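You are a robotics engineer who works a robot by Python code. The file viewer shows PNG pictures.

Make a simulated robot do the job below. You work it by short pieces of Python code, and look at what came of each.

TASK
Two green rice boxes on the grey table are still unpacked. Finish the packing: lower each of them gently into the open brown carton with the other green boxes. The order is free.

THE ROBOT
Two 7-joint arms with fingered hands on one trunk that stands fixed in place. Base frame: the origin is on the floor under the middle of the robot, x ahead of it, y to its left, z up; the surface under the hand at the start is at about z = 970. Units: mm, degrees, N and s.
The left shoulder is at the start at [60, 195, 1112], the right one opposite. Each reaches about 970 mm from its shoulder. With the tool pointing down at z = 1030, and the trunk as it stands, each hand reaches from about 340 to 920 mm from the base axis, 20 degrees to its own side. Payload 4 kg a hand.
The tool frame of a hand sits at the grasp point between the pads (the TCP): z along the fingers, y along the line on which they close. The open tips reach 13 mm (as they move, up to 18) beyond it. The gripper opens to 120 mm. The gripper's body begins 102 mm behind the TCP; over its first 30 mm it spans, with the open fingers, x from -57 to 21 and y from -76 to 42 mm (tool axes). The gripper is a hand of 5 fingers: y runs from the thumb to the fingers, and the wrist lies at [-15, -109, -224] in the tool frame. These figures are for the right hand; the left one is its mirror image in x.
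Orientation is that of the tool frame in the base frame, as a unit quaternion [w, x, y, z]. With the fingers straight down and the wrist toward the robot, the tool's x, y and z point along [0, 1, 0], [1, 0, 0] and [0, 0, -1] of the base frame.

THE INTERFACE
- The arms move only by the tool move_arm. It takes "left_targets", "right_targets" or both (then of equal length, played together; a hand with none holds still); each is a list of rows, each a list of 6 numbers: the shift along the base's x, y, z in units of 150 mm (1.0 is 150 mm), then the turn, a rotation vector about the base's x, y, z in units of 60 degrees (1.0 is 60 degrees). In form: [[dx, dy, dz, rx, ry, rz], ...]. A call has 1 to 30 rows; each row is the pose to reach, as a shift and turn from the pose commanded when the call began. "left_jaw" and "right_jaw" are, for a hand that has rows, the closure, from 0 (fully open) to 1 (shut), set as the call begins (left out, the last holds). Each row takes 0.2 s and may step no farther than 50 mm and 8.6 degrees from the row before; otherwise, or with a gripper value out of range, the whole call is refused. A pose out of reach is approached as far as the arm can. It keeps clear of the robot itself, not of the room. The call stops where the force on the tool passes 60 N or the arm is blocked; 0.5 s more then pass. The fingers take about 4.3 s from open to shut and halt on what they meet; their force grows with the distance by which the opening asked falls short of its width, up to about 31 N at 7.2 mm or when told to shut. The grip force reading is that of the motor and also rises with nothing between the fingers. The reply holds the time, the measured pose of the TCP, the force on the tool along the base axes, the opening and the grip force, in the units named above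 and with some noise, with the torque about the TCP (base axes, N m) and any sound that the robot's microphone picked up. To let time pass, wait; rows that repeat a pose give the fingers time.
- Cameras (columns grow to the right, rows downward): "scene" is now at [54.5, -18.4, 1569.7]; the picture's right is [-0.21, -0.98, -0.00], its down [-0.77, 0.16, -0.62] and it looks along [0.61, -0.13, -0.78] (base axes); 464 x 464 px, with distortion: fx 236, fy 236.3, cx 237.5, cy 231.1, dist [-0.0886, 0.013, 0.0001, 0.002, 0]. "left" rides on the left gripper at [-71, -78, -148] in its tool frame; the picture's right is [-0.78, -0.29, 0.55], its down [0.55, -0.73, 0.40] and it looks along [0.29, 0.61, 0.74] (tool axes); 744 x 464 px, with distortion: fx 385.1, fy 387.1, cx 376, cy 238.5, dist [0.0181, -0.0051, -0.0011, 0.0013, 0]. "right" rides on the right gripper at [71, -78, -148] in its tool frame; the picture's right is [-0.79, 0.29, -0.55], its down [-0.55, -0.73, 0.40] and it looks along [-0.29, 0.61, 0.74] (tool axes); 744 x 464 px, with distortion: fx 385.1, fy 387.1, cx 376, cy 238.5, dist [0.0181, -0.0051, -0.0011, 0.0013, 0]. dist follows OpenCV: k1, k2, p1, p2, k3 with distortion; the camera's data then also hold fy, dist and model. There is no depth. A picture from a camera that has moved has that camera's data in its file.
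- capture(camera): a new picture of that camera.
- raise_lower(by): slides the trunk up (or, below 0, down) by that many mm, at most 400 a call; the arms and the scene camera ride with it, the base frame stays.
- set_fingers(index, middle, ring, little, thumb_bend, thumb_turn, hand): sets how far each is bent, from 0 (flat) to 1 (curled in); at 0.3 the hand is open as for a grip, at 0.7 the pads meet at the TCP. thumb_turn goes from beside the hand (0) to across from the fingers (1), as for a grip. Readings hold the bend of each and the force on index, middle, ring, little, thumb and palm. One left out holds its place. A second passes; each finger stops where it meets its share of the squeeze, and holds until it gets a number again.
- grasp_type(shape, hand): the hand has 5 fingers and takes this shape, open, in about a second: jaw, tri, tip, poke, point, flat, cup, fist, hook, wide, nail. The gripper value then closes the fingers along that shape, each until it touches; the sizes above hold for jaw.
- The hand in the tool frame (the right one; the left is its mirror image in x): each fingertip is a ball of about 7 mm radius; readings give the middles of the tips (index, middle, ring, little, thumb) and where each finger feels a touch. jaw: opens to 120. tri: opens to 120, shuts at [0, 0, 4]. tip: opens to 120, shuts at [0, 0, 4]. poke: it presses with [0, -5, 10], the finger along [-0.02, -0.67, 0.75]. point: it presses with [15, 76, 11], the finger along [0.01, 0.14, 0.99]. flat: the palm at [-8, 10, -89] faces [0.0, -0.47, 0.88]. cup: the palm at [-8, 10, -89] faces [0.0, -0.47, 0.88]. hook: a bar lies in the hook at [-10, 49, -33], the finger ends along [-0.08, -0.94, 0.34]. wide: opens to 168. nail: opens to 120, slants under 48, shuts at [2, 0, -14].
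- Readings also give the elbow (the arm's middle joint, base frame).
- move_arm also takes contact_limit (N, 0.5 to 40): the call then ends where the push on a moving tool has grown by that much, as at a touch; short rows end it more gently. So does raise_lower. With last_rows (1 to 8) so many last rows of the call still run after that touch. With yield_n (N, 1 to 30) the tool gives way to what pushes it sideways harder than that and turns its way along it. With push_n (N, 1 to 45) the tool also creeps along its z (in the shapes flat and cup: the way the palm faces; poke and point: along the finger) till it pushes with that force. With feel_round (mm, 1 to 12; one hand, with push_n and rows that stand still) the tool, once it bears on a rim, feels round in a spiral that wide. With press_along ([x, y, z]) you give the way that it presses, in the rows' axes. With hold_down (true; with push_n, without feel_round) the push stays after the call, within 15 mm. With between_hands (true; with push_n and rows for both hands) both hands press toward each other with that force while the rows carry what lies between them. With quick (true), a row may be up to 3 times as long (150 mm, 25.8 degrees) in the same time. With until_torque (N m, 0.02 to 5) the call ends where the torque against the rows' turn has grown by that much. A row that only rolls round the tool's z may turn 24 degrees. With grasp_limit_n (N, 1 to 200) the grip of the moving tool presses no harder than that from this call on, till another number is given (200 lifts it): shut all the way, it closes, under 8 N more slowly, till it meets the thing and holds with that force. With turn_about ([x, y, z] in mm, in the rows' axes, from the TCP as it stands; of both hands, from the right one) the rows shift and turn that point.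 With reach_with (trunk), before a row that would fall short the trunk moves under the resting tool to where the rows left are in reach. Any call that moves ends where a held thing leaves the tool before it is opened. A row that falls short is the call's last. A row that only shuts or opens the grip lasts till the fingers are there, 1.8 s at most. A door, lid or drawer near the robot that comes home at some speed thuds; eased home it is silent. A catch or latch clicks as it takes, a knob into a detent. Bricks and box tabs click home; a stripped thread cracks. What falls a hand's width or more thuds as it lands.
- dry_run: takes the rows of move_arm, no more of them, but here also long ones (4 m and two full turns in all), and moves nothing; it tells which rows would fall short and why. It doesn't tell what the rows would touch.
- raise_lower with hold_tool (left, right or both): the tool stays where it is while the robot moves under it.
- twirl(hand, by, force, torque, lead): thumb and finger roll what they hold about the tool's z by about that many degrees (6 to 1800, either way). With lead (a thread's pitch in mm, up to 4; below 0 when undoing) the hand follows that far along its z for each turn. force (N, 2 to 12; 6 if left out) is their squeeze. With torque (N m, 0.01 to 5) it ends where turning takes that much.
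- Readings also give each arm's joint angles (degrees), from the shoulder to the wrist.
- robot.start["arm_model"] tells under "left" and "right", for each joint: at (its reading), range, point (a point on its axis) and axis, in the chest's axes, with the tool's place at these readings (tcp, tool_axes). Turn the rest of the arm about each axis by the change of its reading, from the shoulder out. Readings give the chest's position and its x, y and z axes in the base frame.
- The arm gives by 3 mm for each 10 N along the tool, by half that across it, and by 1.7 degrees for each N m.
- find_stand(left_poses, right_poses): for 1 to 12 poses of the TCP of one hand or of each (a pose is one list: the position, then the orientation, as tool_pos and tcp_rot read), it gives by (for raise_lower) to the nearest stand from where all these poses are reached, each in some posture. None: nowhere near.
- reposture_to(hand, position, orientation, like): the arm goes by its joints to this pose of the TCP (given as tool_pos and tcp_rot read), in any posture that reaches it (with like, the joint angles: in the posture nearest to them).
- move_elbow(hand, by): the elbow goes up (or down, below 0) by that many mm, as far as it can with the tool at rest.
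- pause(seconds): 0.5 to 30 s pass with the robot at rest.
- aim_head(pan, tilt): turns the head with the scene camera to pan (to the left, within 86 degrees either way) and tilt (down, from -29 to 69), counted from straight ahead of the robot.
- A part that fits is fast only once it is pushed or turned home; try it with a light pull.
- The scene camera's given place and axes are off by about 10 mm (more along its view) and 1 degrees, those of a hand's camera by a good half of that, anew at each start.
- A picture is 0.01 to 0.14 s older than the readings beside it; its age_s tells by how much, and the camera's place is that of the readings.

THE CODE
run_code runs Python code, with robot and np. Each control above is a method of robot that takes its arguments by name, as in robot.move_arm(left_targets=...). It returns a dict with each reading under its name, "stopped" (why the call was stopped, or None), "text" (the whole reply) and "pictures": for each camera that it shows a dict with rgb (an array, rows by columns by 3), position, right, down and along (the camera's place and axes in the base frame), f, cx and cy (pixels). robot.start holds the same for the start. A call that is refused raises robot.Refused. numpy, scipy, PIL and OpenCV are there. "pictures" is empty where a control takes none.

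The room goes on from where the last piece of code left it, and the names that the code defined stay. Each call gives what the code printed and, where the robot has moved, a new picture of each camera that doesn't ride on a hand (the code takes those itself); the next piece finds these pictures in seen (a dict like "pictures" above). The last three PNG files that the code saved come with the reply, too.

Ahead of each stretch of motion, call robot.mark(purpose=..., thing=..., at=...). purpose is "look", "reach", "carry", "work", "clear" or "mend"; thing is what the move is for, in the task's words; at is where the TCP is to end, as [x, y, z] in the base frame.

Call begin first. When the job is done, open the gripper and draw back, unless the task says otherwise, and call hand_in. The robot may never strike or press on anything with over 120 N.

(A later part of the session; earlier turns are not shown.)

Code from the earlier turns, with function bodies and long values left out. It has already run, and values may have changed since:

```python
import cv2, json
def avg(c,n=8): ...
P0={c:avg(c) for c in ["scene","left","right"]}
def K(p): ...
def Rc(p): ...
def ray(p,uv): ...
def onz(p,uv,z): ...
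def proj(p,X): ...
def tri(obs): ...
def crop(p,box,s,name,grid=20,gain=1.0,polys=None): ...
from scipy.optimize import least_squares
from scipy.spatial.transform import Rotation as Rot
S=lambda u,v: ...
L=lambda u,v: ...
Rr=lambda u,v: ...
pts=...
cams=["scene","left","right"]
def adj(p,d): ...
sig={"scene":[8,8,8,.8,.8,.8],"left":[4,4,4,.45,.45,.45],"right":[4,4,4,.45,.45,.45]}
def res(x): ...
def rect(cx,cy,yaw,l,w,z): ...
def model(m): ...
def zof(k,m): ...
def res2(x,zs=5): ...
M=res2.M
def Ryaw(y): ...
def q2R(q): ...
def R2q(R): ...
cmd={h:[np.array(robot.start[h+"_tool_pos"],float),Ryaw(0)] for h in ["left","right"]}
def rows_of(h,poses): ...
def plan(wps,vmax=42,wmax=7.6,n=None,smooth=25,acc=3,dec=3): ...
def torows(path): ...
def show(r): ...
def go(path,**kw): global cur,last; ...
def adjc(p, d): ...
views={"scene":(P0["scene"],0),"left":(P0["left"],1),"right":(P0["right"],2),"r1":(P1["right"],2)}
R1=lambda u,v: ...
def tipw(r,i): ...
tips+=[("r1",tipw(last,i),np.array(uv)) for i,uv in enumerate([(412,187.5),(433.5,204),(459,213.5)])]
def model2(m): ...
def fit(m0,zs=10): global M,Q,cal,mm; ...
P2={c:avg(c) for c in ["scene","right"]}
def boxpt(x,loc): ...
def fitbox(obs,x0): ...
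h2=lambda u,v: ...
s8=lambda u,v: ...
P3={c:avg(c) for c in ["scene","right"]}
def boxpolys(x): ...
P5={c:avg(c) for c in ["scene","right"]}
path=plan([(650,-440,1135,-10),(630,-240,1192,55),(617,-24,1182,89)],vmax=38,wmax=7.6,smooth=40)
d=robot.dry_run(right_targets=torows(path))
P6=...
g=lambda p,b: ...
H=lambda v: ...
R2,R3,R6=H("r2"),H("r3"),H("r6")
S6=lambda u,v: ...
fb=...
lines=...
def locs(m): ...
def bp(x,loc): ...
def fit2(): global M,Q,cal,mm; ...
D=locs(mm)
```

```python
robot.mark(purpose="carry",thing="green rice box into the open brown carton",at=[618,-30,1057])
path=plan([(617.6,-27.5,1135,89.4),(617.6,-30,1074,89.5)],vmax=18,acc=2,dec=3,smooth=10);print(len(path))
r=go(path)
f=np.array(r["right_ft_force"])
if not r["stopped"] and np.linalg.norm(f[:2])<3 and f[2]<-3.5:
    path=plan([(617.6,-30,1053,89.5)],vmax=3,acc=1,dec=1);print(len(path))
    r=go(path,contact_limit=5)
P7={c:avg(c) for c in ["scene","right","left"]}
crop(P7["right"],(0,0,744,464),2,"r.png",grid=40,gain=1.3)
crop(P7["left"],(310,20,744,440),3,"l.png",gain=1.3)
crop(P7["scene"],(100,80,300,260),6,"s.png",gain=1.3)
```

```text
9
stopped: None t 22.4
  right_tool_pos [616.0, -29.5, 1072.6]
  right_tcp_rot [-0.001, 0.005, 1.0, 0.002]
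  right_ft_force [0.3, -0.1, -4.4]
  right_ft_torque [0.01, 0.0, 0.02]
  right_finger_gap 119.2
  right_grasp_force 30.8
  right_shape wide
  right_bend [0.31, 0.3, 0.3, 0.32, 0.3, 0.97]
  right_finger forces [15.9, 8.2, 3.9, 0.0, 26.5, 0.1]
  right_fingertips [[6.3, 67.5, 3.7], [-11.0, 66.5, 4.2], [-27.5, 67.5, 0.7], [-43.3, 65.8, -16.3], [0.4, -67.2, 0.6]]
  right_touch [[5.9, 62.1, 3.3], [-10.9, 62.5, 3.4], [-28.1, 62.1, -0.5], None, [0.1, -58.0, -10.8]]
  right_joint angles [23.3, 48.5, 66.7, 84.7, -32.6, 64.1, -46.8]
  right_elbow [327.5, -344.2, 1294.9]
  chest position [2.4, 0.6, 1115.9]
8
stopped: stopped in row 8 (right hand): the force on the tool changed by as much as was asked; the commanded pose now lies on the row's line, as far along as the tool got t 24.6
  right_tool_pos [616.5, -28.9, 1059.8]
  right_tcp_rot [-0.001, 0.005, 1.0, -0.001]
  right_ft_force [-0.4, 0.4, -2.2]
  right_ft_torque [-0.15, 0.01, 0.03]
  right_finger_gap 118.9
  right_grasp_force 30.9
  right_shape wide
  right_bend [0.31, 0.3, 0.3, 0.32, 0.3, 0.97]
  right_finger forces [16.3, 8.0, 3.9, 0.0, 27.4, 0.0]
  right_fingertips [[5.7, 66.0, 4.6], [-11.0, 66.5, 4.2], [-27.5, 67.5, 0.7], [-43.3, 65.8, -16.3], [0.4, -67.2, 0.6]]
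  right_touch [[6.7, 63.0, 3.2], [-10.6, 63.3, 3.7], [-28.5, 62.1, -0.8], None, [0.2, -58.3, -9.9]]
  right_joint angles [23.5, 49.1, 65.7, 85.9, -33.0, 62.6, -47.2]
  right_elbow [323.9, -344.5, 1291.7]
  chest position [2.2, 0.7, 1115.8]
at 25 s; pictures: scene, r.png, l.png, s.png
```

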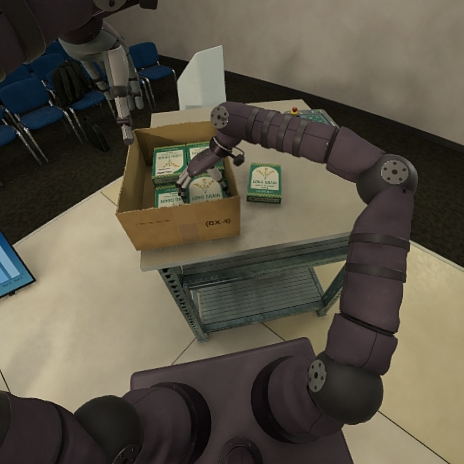

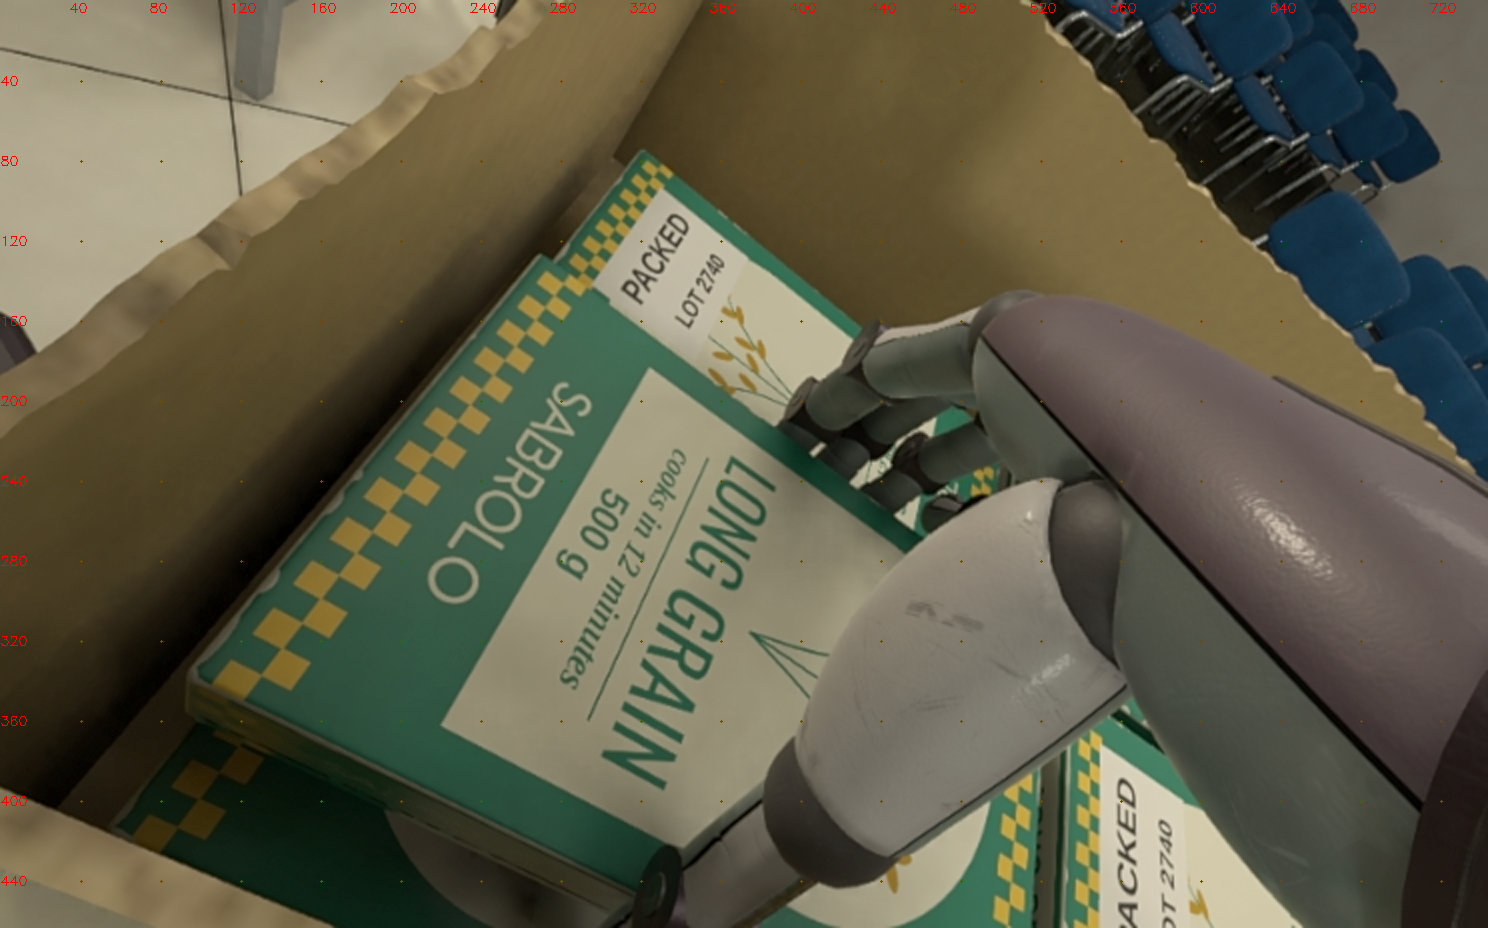

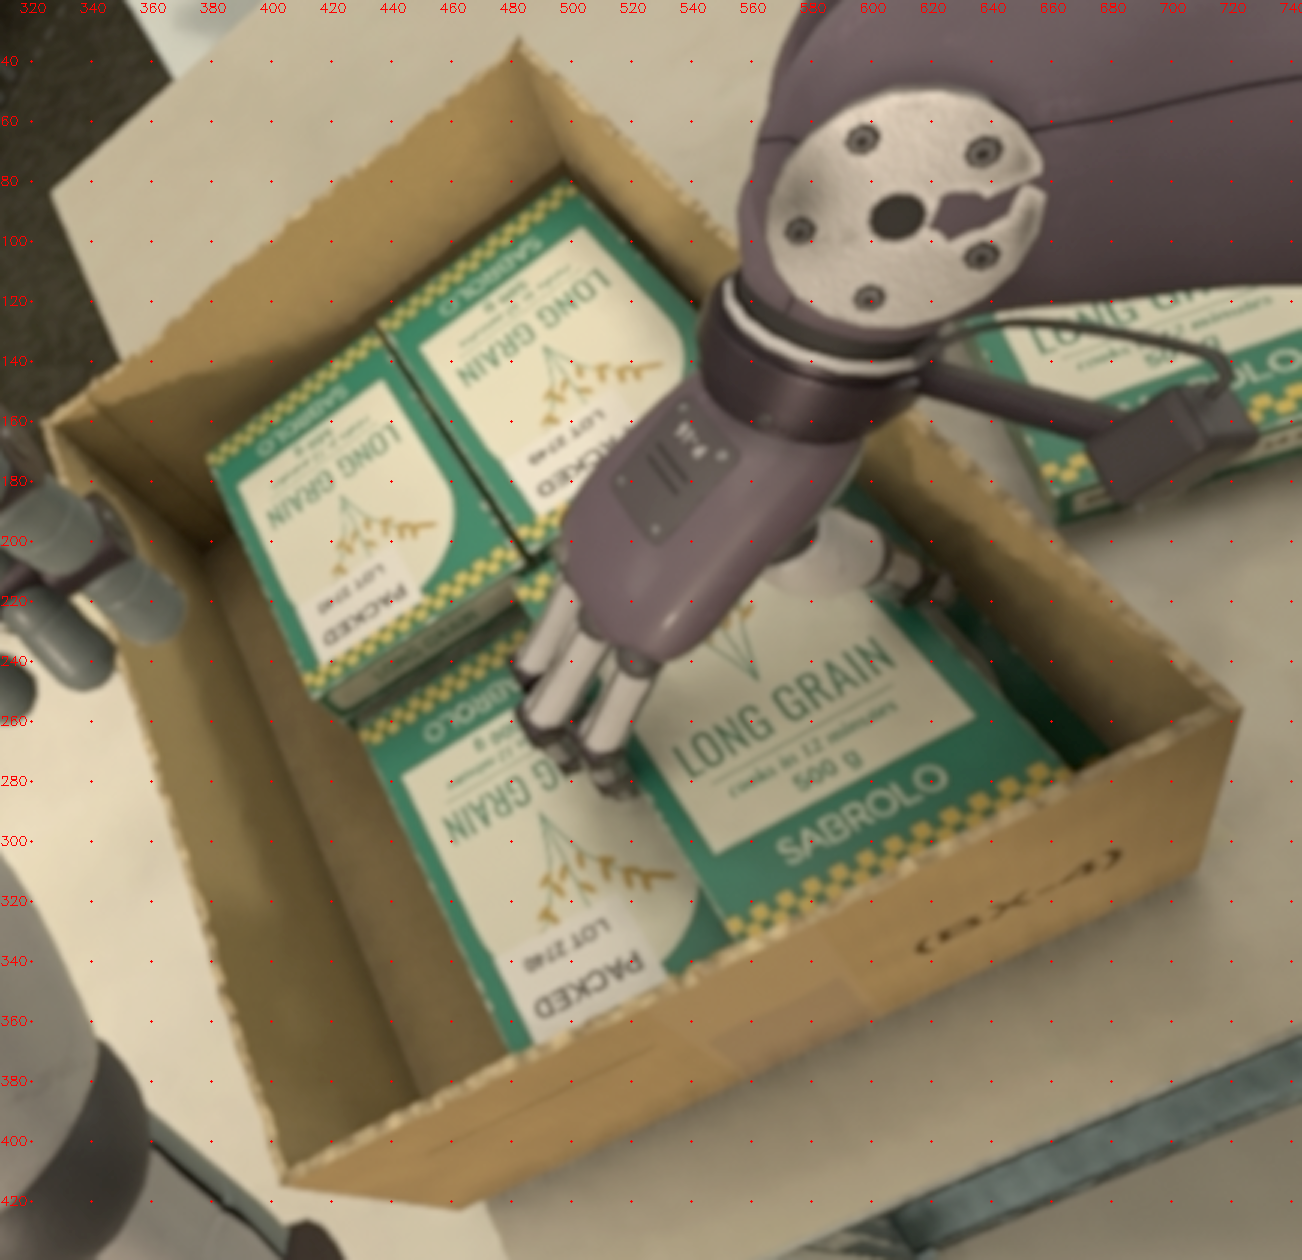

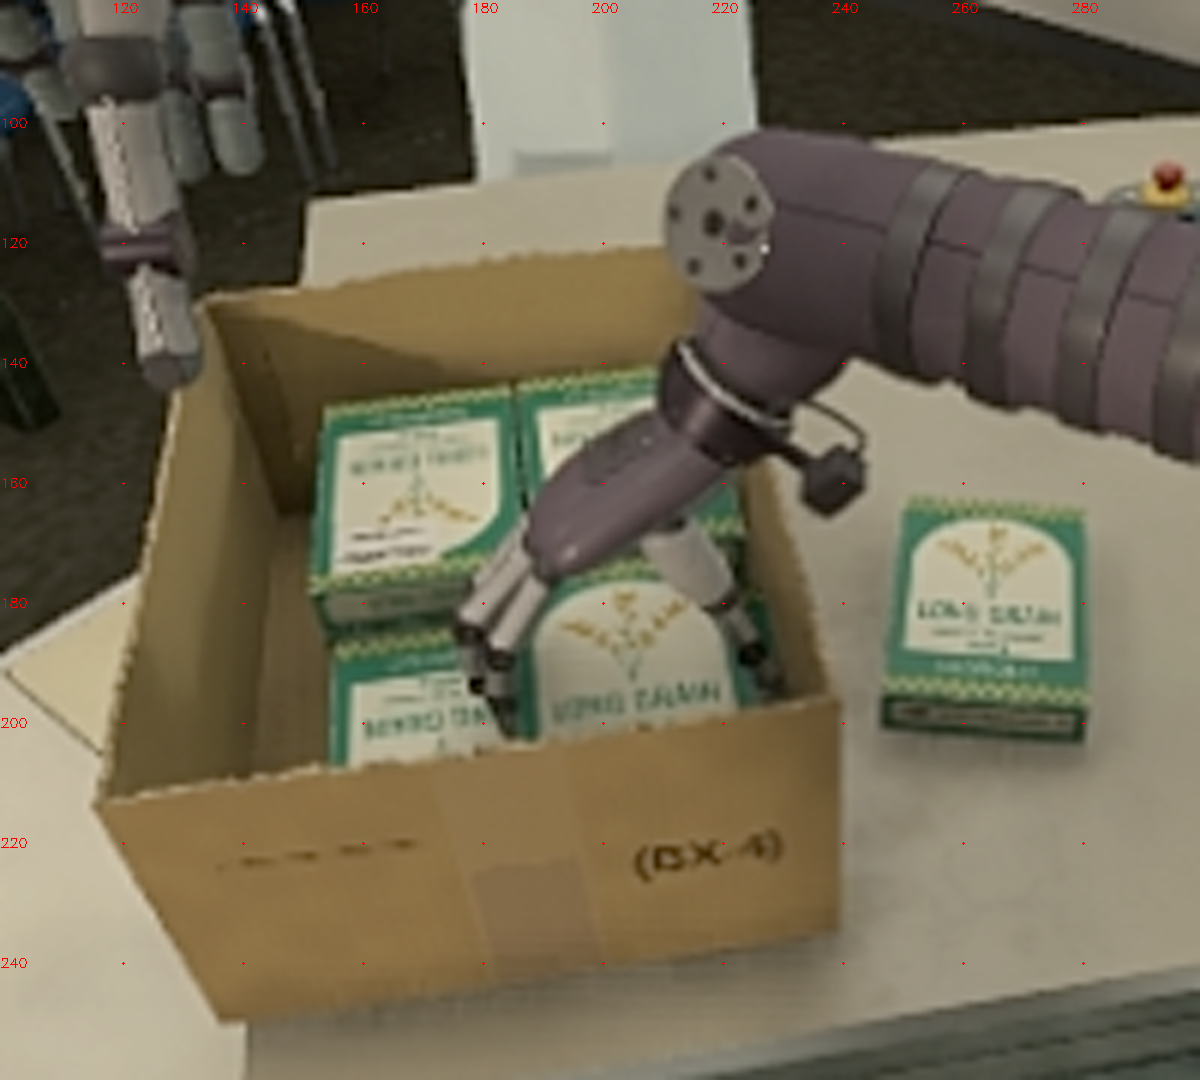

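```python
cur=np.array([617.6,-30,1060,89.5]);cmd["right"]=[cur[:3].copy(),Ryaw(cur[3])]
robot.mark(purpose="clear",thing="green rice box in the carton",at=[618,-25,1175])
r=go([[617.6,-30,1059,89.5]]*4,right_jaw=0.24)
if max(r["right_finger forces"])>0.6:
    r=robot.pause(seconds=0.6);show(r)
if max(r["right_finger forces"])<0.6:
    robot.mark(purpose="reach",thing="green rice box (the last one on the table)",at=[721,-253,990])
    path=plan([(617.6,-30,1100,89.5),(620,-20,1190,89.5),(715,-250,1182,73),(720.8,-253.2,1045,72.4)],vmax=38,smooth=18,acc=4);print(len(path));print(path.round())
    r=go(path)
P8={c:avg(c) for c in ["scene","right","left"]}
l,w,h=mm[1:4];xA=np.r_[mm[4:7],1002.2]
crop(adjc(P8["right"],cal[2]),(0,0,744,464),2,"r.png",grid=40,gain=1.3,polys=boxpolys(xA))
crop(P8["left"],(310,20,744,440),3,"l.png",gain=1.3)
crop(P8["scene"],(100,80,300,260),6,"s.png",gain=1.3)
```

```text
stopped: None t 26.1
  right_tool_pos [616.5, -30.0, 1057.4]
  right_tcp_rot [0.0, 0.006, 1.0, 0.0]
  right_ft_force [-0.5, -0.1, 0.0]
  right_mean force [0.08, 0.21, 0.11]
  right_ft_torque [0.04, 0.02, 0.02]
  right_finger_gap 125.6
  right_grasp_force 0.1
  right_shape wide
  right_bend [0.28, 0.29, 0.28, 0.29, 0.36, 0.97]
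  right_finger forces [0.0, 0.0, 0.0, 0.1, 0.0, 0.0]
  right_fingertips [[5.6, 70.9, 2.4], [-10.8, 70.6, 2.9], [-28.1, 71.9, -1.9], [-43.2, 70.4, -18.0], [-0.2, -71.5, 0.2]]
  right_joint angles [23.7, 49.1, 65.7, 86.0, -32.9, 62.3, -47.4]
  right_elbow [325.8, -342.6, 1289.4]
  chest position [2.1, 0.6, 1115.9]
17
[[ 618.  -30. 1065.   90.]
 [ 618.  -30. 1080.   90.]
 [ 618.  -29. 1104.   90.]
 [ 619.  -26. 1137.   89.]
 [ 620.  -24. 1172.   89.]
 [ 632.  -48. 1189.   87.]
 [ 645.  -81. 1188.   85.]
 [ 659. -114. 1187.   83.]
 [ 672. -147. 1186.   80.]
 [ 686. -180. 1184.   78.]
 [ 700. -213. 1183.   76.]
 [ 713. -244. 1175.   73.]
 [ 717. -251. 1141.   73.]
 [ 718. -252. 1105.   73.]
 [ 720. -253. 1073.   73.]
 [ 720. -253. 1053.   72.]
 [ 721. -253. 1045.   72.]]
stopped: None t 30.6
  right_tool_pos [720.0, -252.6, 1042.7]
  right_tcp_rot [-0.002, 0.152, 0.988, 0.001]
  right_ft_force [-0.2, 0.1, 0.1]
  right_ft_torque [-0.02, 0.01, -0.01]
  right_finger_gap 126.3
  right_grasp_force 0.2
  right_shape wide
  right_bend [0.28, 0.29, 0.28, 0.26, 0.36, 0.97]
  right_finger forces [0.1, 0.1, 0.0, 0.0, 0.1, 0.0]
  right_fingertips [[5.6, 70.9, 2.4], [-10.8, 70.6, 2.9], [-28.1, 71.9, -1.9], [-43.0, 71.4, -20.2], [-0.2, -71.5, 0.2]]
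  right_joint angles [31.0, 55.9, 64.5, 56.7, -36.6, 75.9, -57.9]
  right_elbow [335.7, -376.7, 1243.6]
  chest position [1.7, 0.2, 1117.1]
at 31 s; pictures: scene, r.png, l.png, s.png
```

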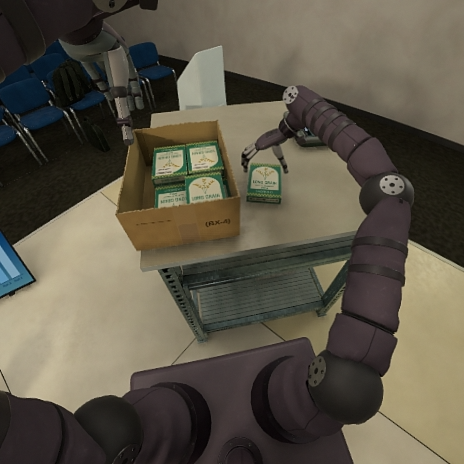

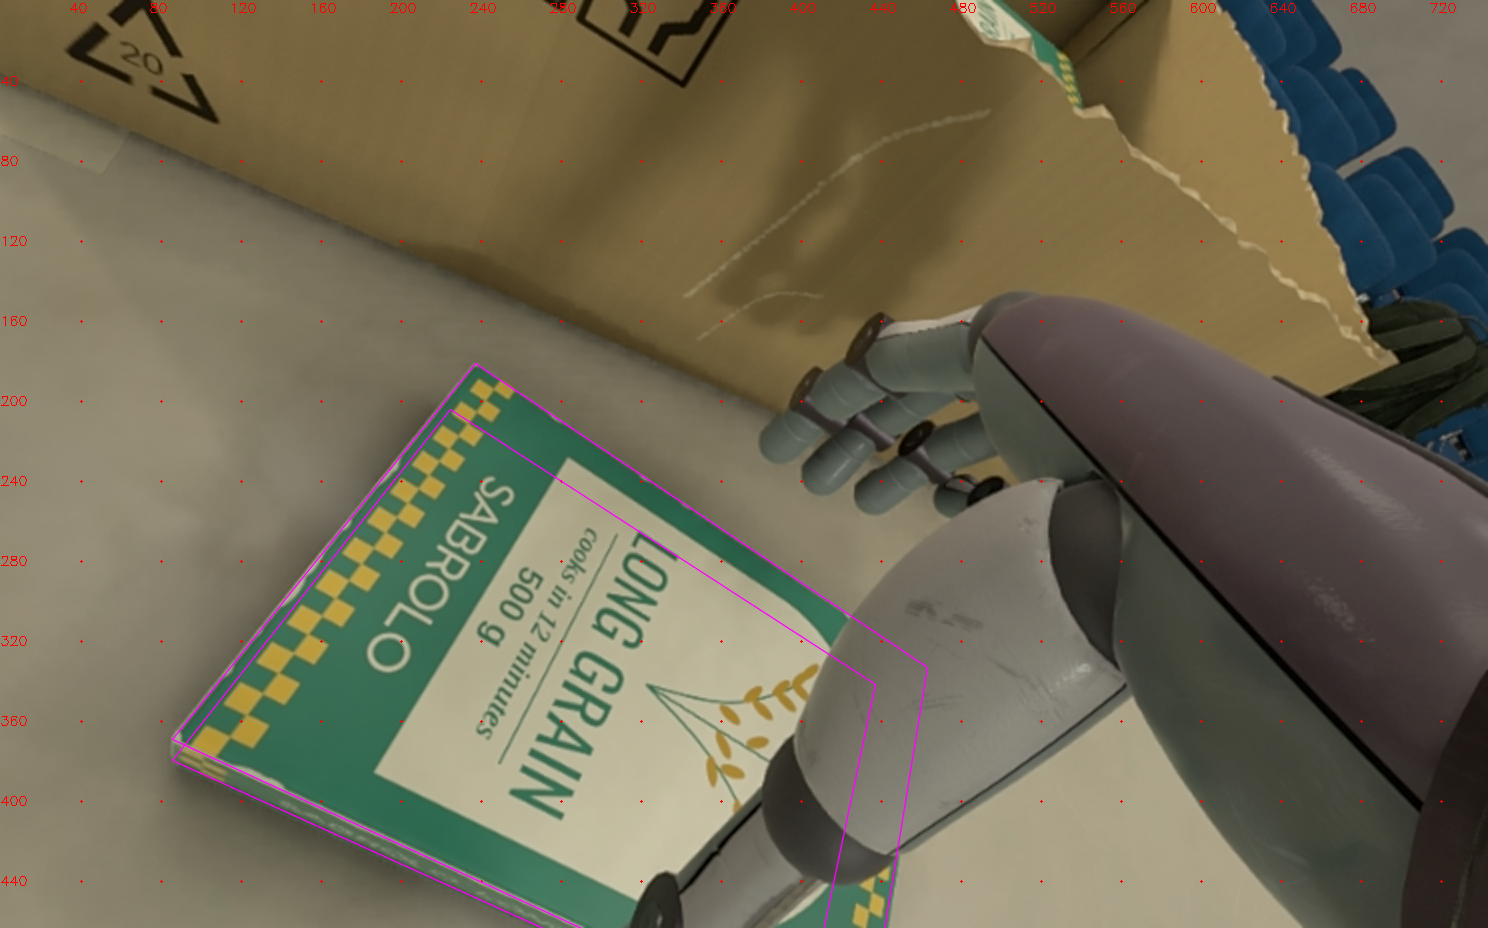

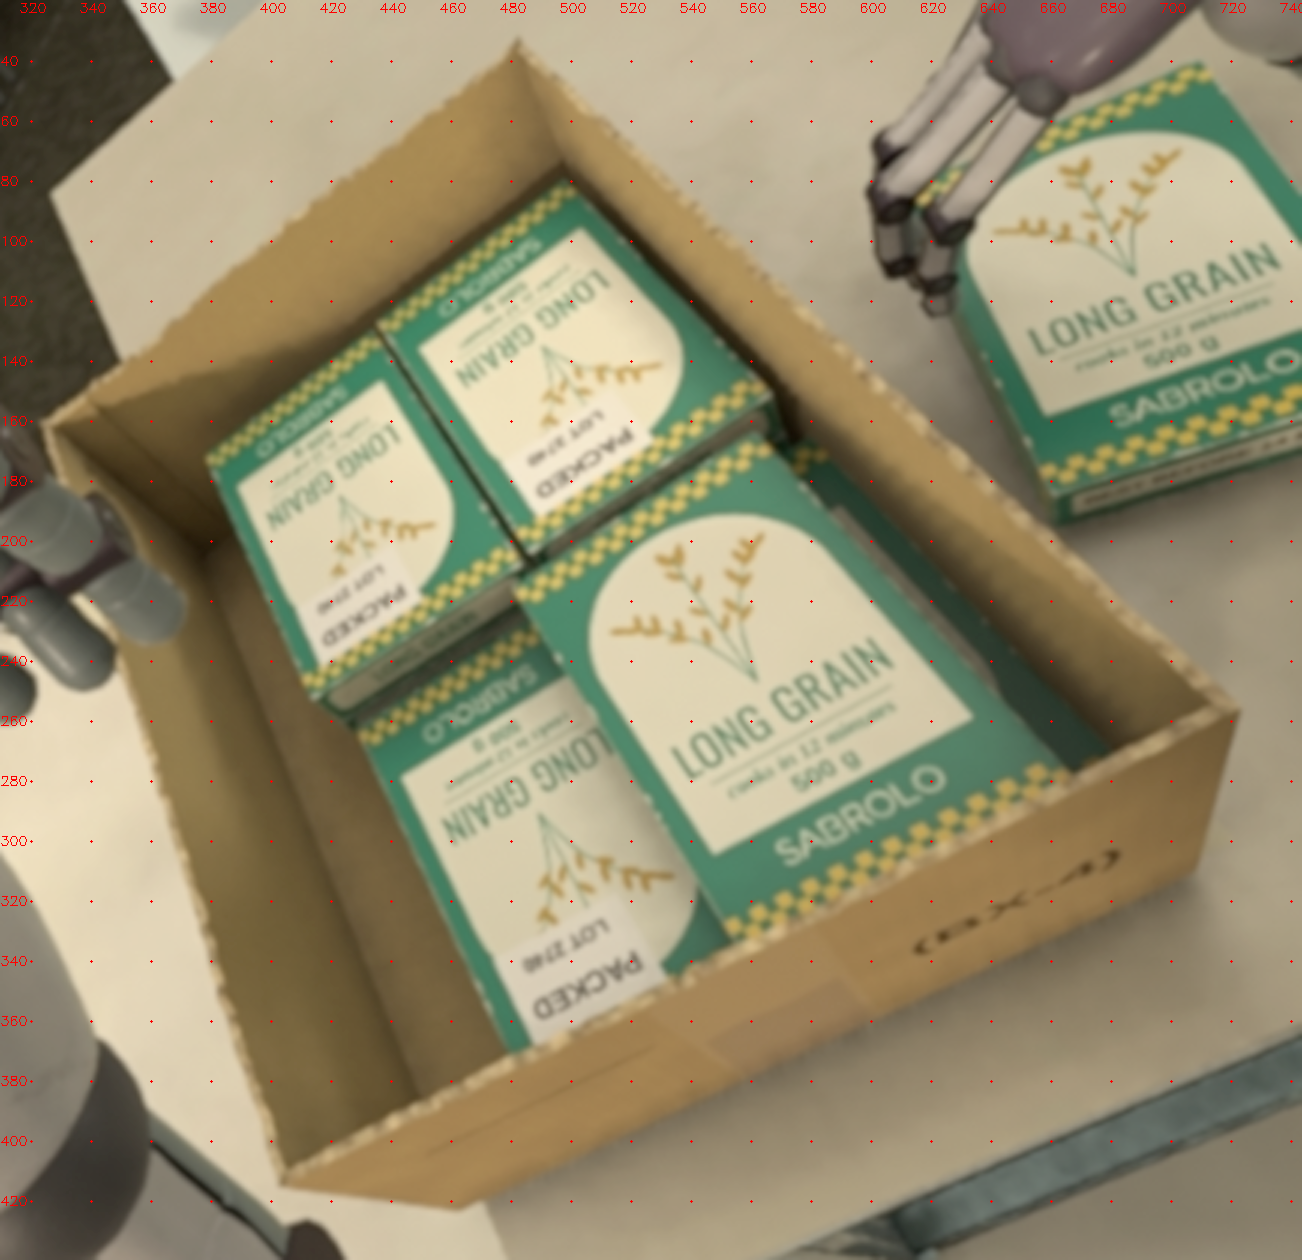

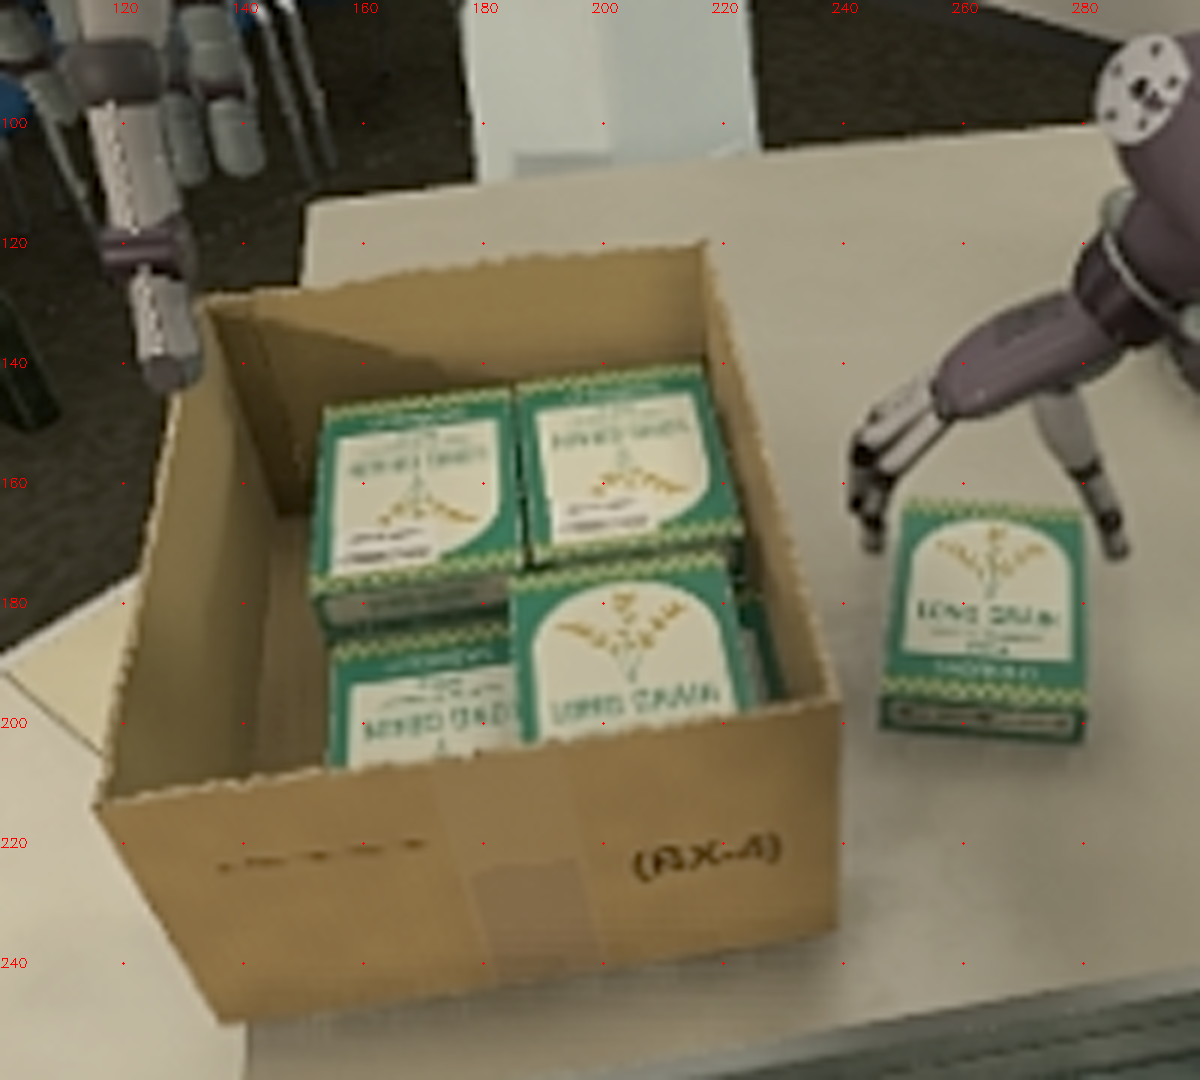

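```python
path=plan([(720,-254.4,991.8,72.4)],vmax=12,acc=1,dec=1);print(len(path))
r=go(path,right_jaw=0.17,contact_limit=6)
p=robot.capture(camera="right")["pictures"]["right"]
crop(adjc(p,cal[2]),(0,0,744,464),2,"r.png",grid=40,gain=1.3,polys=boxpolys(xA))
# place of the first box in the carton
D=locs(mm)
obs=[(Q["left"],D[k],L(*uv)[1]) for k,uv in {"FL":(511,581),"FR":(764,432),"w1":(713,856),"w2":(975,715),"st":(756,682)}.items()]
obs+=[(Q["scene"],D[k],S6(*uv)[1]) for k,uv in {"FL":(510,574),"FR":(725,550),"st":(631,683)}.items()]
x1b=fitbox(obs,[620,-26,0,1068]);print(np.round(boxpolys(x1b)[0],1))
q7=adjc(P7["right"],cal[2])
print("left rim",[onz(q7,h2(*uv),1138.6).round(1) for uv in [(1020,3),(1190,185),(1450,455)]])
print("right rim inner/outer",[onz(q7,h2(*uv),1138.6).round(1) for uv in [(0,788),(330,926),(0,872),(110,926)]])
print("near rim inner/outer",[onz(q7,h2(*uv),1138.6).round(1) for uv in [(0,437),(545,5),(0,378),(490,28)]])
print("lower layer NL",onz(q7,h2(642,149),1039))
```

```text
6
stopped: None t 33.5
  right_tool_pos [718.5, -253.7, 989.8]
  right_tcp_rot [-0.002, 0.152, 0.988, 0.001]
  right_ft_force [0.2, 0.9, -0.4]
  right_ft_torque [0.01, -0.01, 0.0]
  right_finger_gap 140.2
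  right_grasp_force 0.0
  right_shape wide
  right_bend [0.25, 0.26, 0.25, 0.21, 0.38, 1.0]
  right_finger forces [0.0, 0.0, 0.0, 0.0, 0.0, 0.1]
  right_fingertips [[6.2, 76.4, -0.3], [-10.9, 77.3, -0.8], [-28.0, 77.7, -6.5], [-43.3, 77.4, -23.3], [0.1, -77.2, -4.0]]
  right_joint angles [33.8, 57.8, 62.1, 61.8, -36.6, 69.9, -59.4]
  right_elbow [334.8, -391.5, 1227.1]
  chest position [1.7, 0.3, 1117.1]
[ 619.5  -25.8   -1.7 1073.8] [ 1.4  1.5 -0.9 -0.4 -0.8 -0.7  0.2  1.1  0.5 -0.8  0.1 -0.2 -0.2 -0.4  0.1 -1. ]
[[ 715.3   31.3 1073.8]
 [ 711.8  -88.4 1073.8]
 [ 523.6  -82.9 1073.8]
 [ 527.1   36.8 1073.8]]
left rim [array([ 605.5,  191.2, 1138.6]), array([ 697. ,  188.1, 1138.6]), array([ 875.1,  186.2, 1138.6])]
right rim inner/outer [array([ 530.3, -110. , 1138.6]), array([ 555.3, -110.5, 1138.6]), array([ 533.9, -114.4, 1138.6]), array([ 541.7, -115.1, 1138.6])]
near rim inner/outer [array([ 512.8,  -88.6, 1138.6]), array([ 513.6,    9.6, 1138.6]), array([ 509.3,  -84.4, 1138.6]), array([ 511.3,   -4.2, 1138.6])]
lower layer NL [ 530.10414645  133.9954926  1039.        ]
at 33 s; pictures: scene, r.png
```

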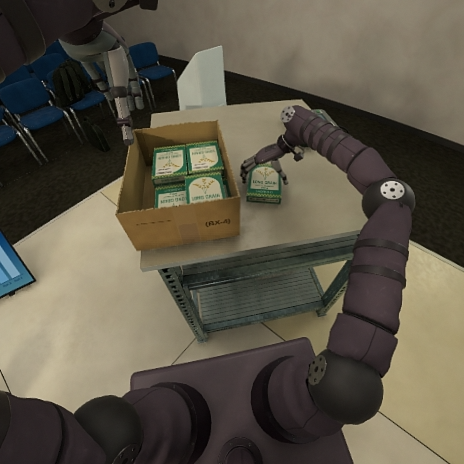

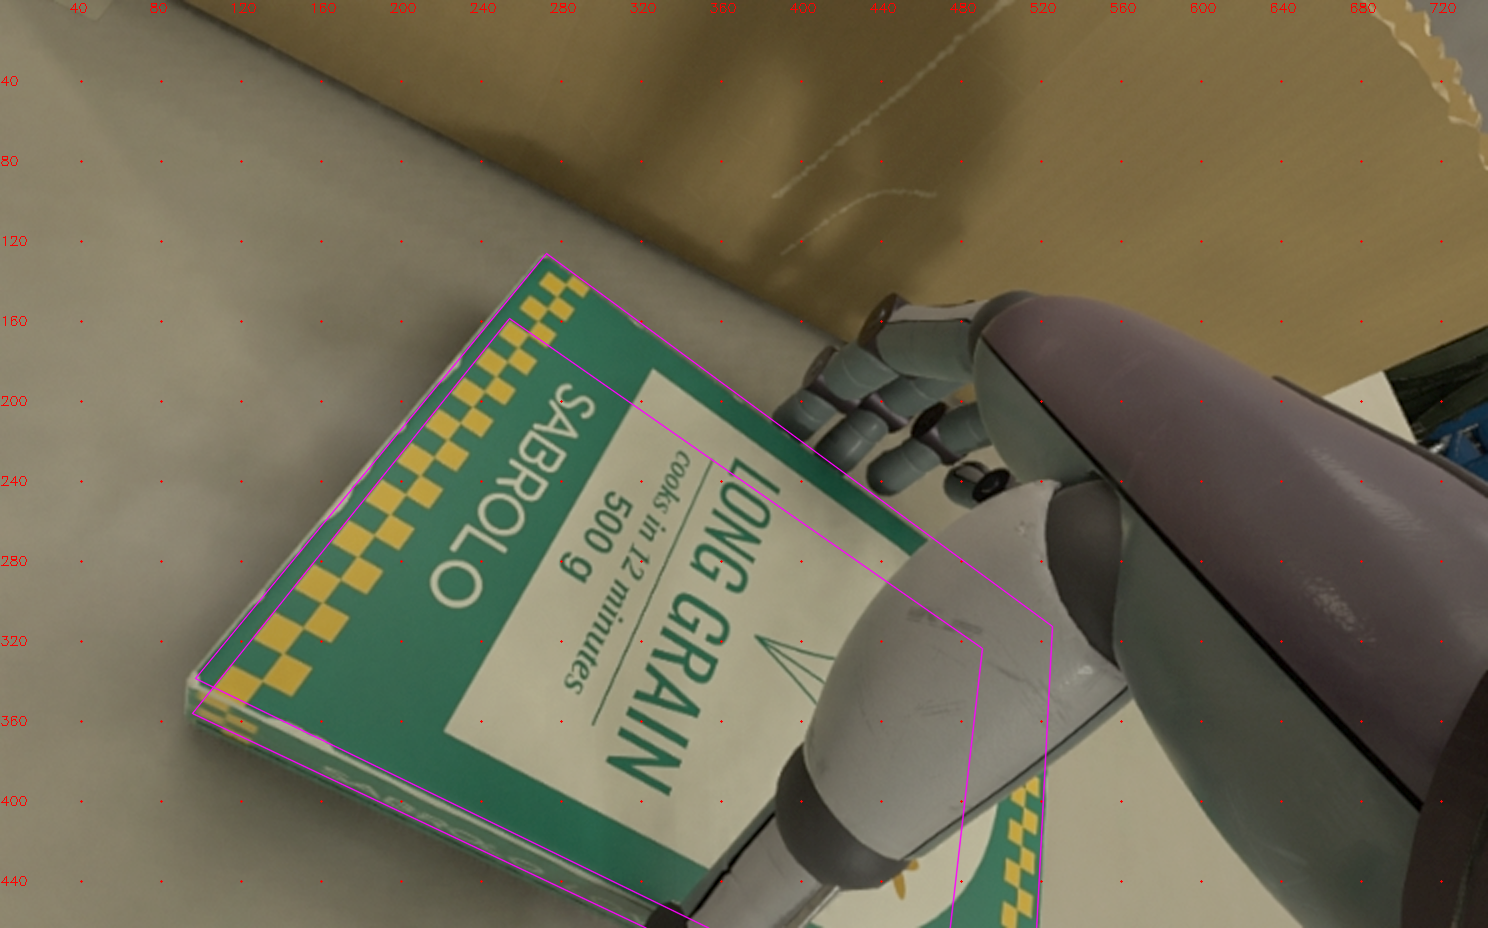

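```python
r=go([cur],right_jaw=0.37)
if r["right_grasp_force"]<15:
    r=robot.pause(seconds=0.7);show(r)
ff=r["right_finger forces"]
if r["right_grasp_force"]>14 and ff[4]>8 and ff[0]>1 and ff[1]>0.5:
    robot.mark(purpose="carry",thing="green rice box into the open brown carton",at=[618,100,1058])
    path=plan([(719,-254,1040,72.4),(700,-248,1190,76),(622,-80,1187,88),(617.6,20,1178,89.6)],vmax=32,smooth=22,acc=6);print(len(path));print(path.round())
    r=go(path)
P9={c:avg(c) for c in ["scene","right","left"]}
crop(adjc(P9["right"],cal[2]),(0,0,744,464),2,"r.png",grid=40,gain=1.3)
crop(P9["left"],(310,20,744,440),3,"l.png",gain=1.3)
crop(P9["scene"],(100,80,300,260),6,"s.png",gain=1.3)
```

```text
stopped: None t 34.9
  right_tool_pos [717.6, -255.0, 992.3]
  right_tcp_rot [-0.001, 0.15, 0.989, -0.002]
  right_ft_force [0.0, -1.9, 4.8]
  right_mean force [-0.14, -1.03, 1.57]
  right_ft_torque [-0.04, 0.0, 0.09]
  right_finger_gap 119.8
  right_grasp_force 30.9
  right_shape wide
  right_bend [0.3, 0.3, 0.3, 0.35, 0.31, 0.97]
  right_finger forces [17.4, 10.8, 3.8, 1.7, 34.4, 0.0]
  right_fingertips [[6.4, 67.6, 3.8], [-11.0, 68.0, 3.6], [-27.5, 68.1, 0.4], [-42.6, 62.6, -14.6], [0.3, -66.9, 1.7]]
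  right_touch [[5.4, 64.6, 4.0], [-10.5, 63.2, 3.2], [-27.9, 62.9, -0.3], [-43.5, 63.0, -11.4], [0.8, -56.9, -10.5]]
  right_joint angles [33.6, 57.9, 62.1, 61.4, -36.7, 70.4, -59.5]
  right_elbow [337.7, -387.1, 1227.3]
  chest position [1.5, 0.2, 1117.2]
19
[[ 720. -254.  995.   72.]
 [ 720. -254. 1004.   72.]
 [ 719. -254. 1019.   72.]
 [ 718. -254. 1038.   73.]
 [ 716. -253. 1063.   73.]
 [ 712. -252. 1093.   74.]
 [ 708. -251. 1124.   74.]
 [ 704. -249. 1155.   75.]
 [ 696. -238. 1183.   77.]
 [ 683. -211. 1189.   79.]
 [ 669. -182. 1189.   81.]
 [ 656. -153. 1188.   83.]
 [ 643. -125. 1188.   85.]
 [ 630.  -96. 1187.   87.]
 [ 623.  -65. 1185.   88.]
 [ 620.  -34. 1183.   89.]
 [ 619.   -5. 1180.   89.]
 [ 618.   13. 1179.   89.]
 [ 618.   20. 1178.   90.]]
stopped: None t 39.8
  right_tool_pos [618.4, 20.7, 1176.2]
  right_tcp_rot [0.001, 0.006, 1.0, 0.001]
  right_ft_force [-1.0, -1.0, -5.5]
  right_ft_torque [-0.01, 0.05, -0.03]
  right_finger_gap 119.1
  right_grasp_force 30.9
  right_shape wide
  right_bend [0.3, 0.29, 0.3, 0.34, 0.31, 0.97]
  right_finger forces [18.3, 11.4, 5.2, 0.6, 33.0, 0.0]
  right_fingertips [[6.1, 68.1, 4.1], [-11.4, 68.2, 5.7], [-27.5, 68.1, 0.4], [-42.6, 62.6, -14.6], [-0.1, -66.3, 1.7]]
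  right_touch [[5.8, 64.4, 5.5], [-10.5, 63.7, 5.1], [-27.3, 64.0, -0.2], [-42.4, 63.2, -9.5], [1.3, -56.4, -8.5]]
  right_joint angles [10.7, 47.6, 67.9, 70.1, -32.4, 74.9, -41.2]
  right_elbow [330.9, -288.4, 1319.6]
  chest position [2.2, -0.2, 1115.1]
at 40 s; pictures: scene, r.png, l.png, s.png
```

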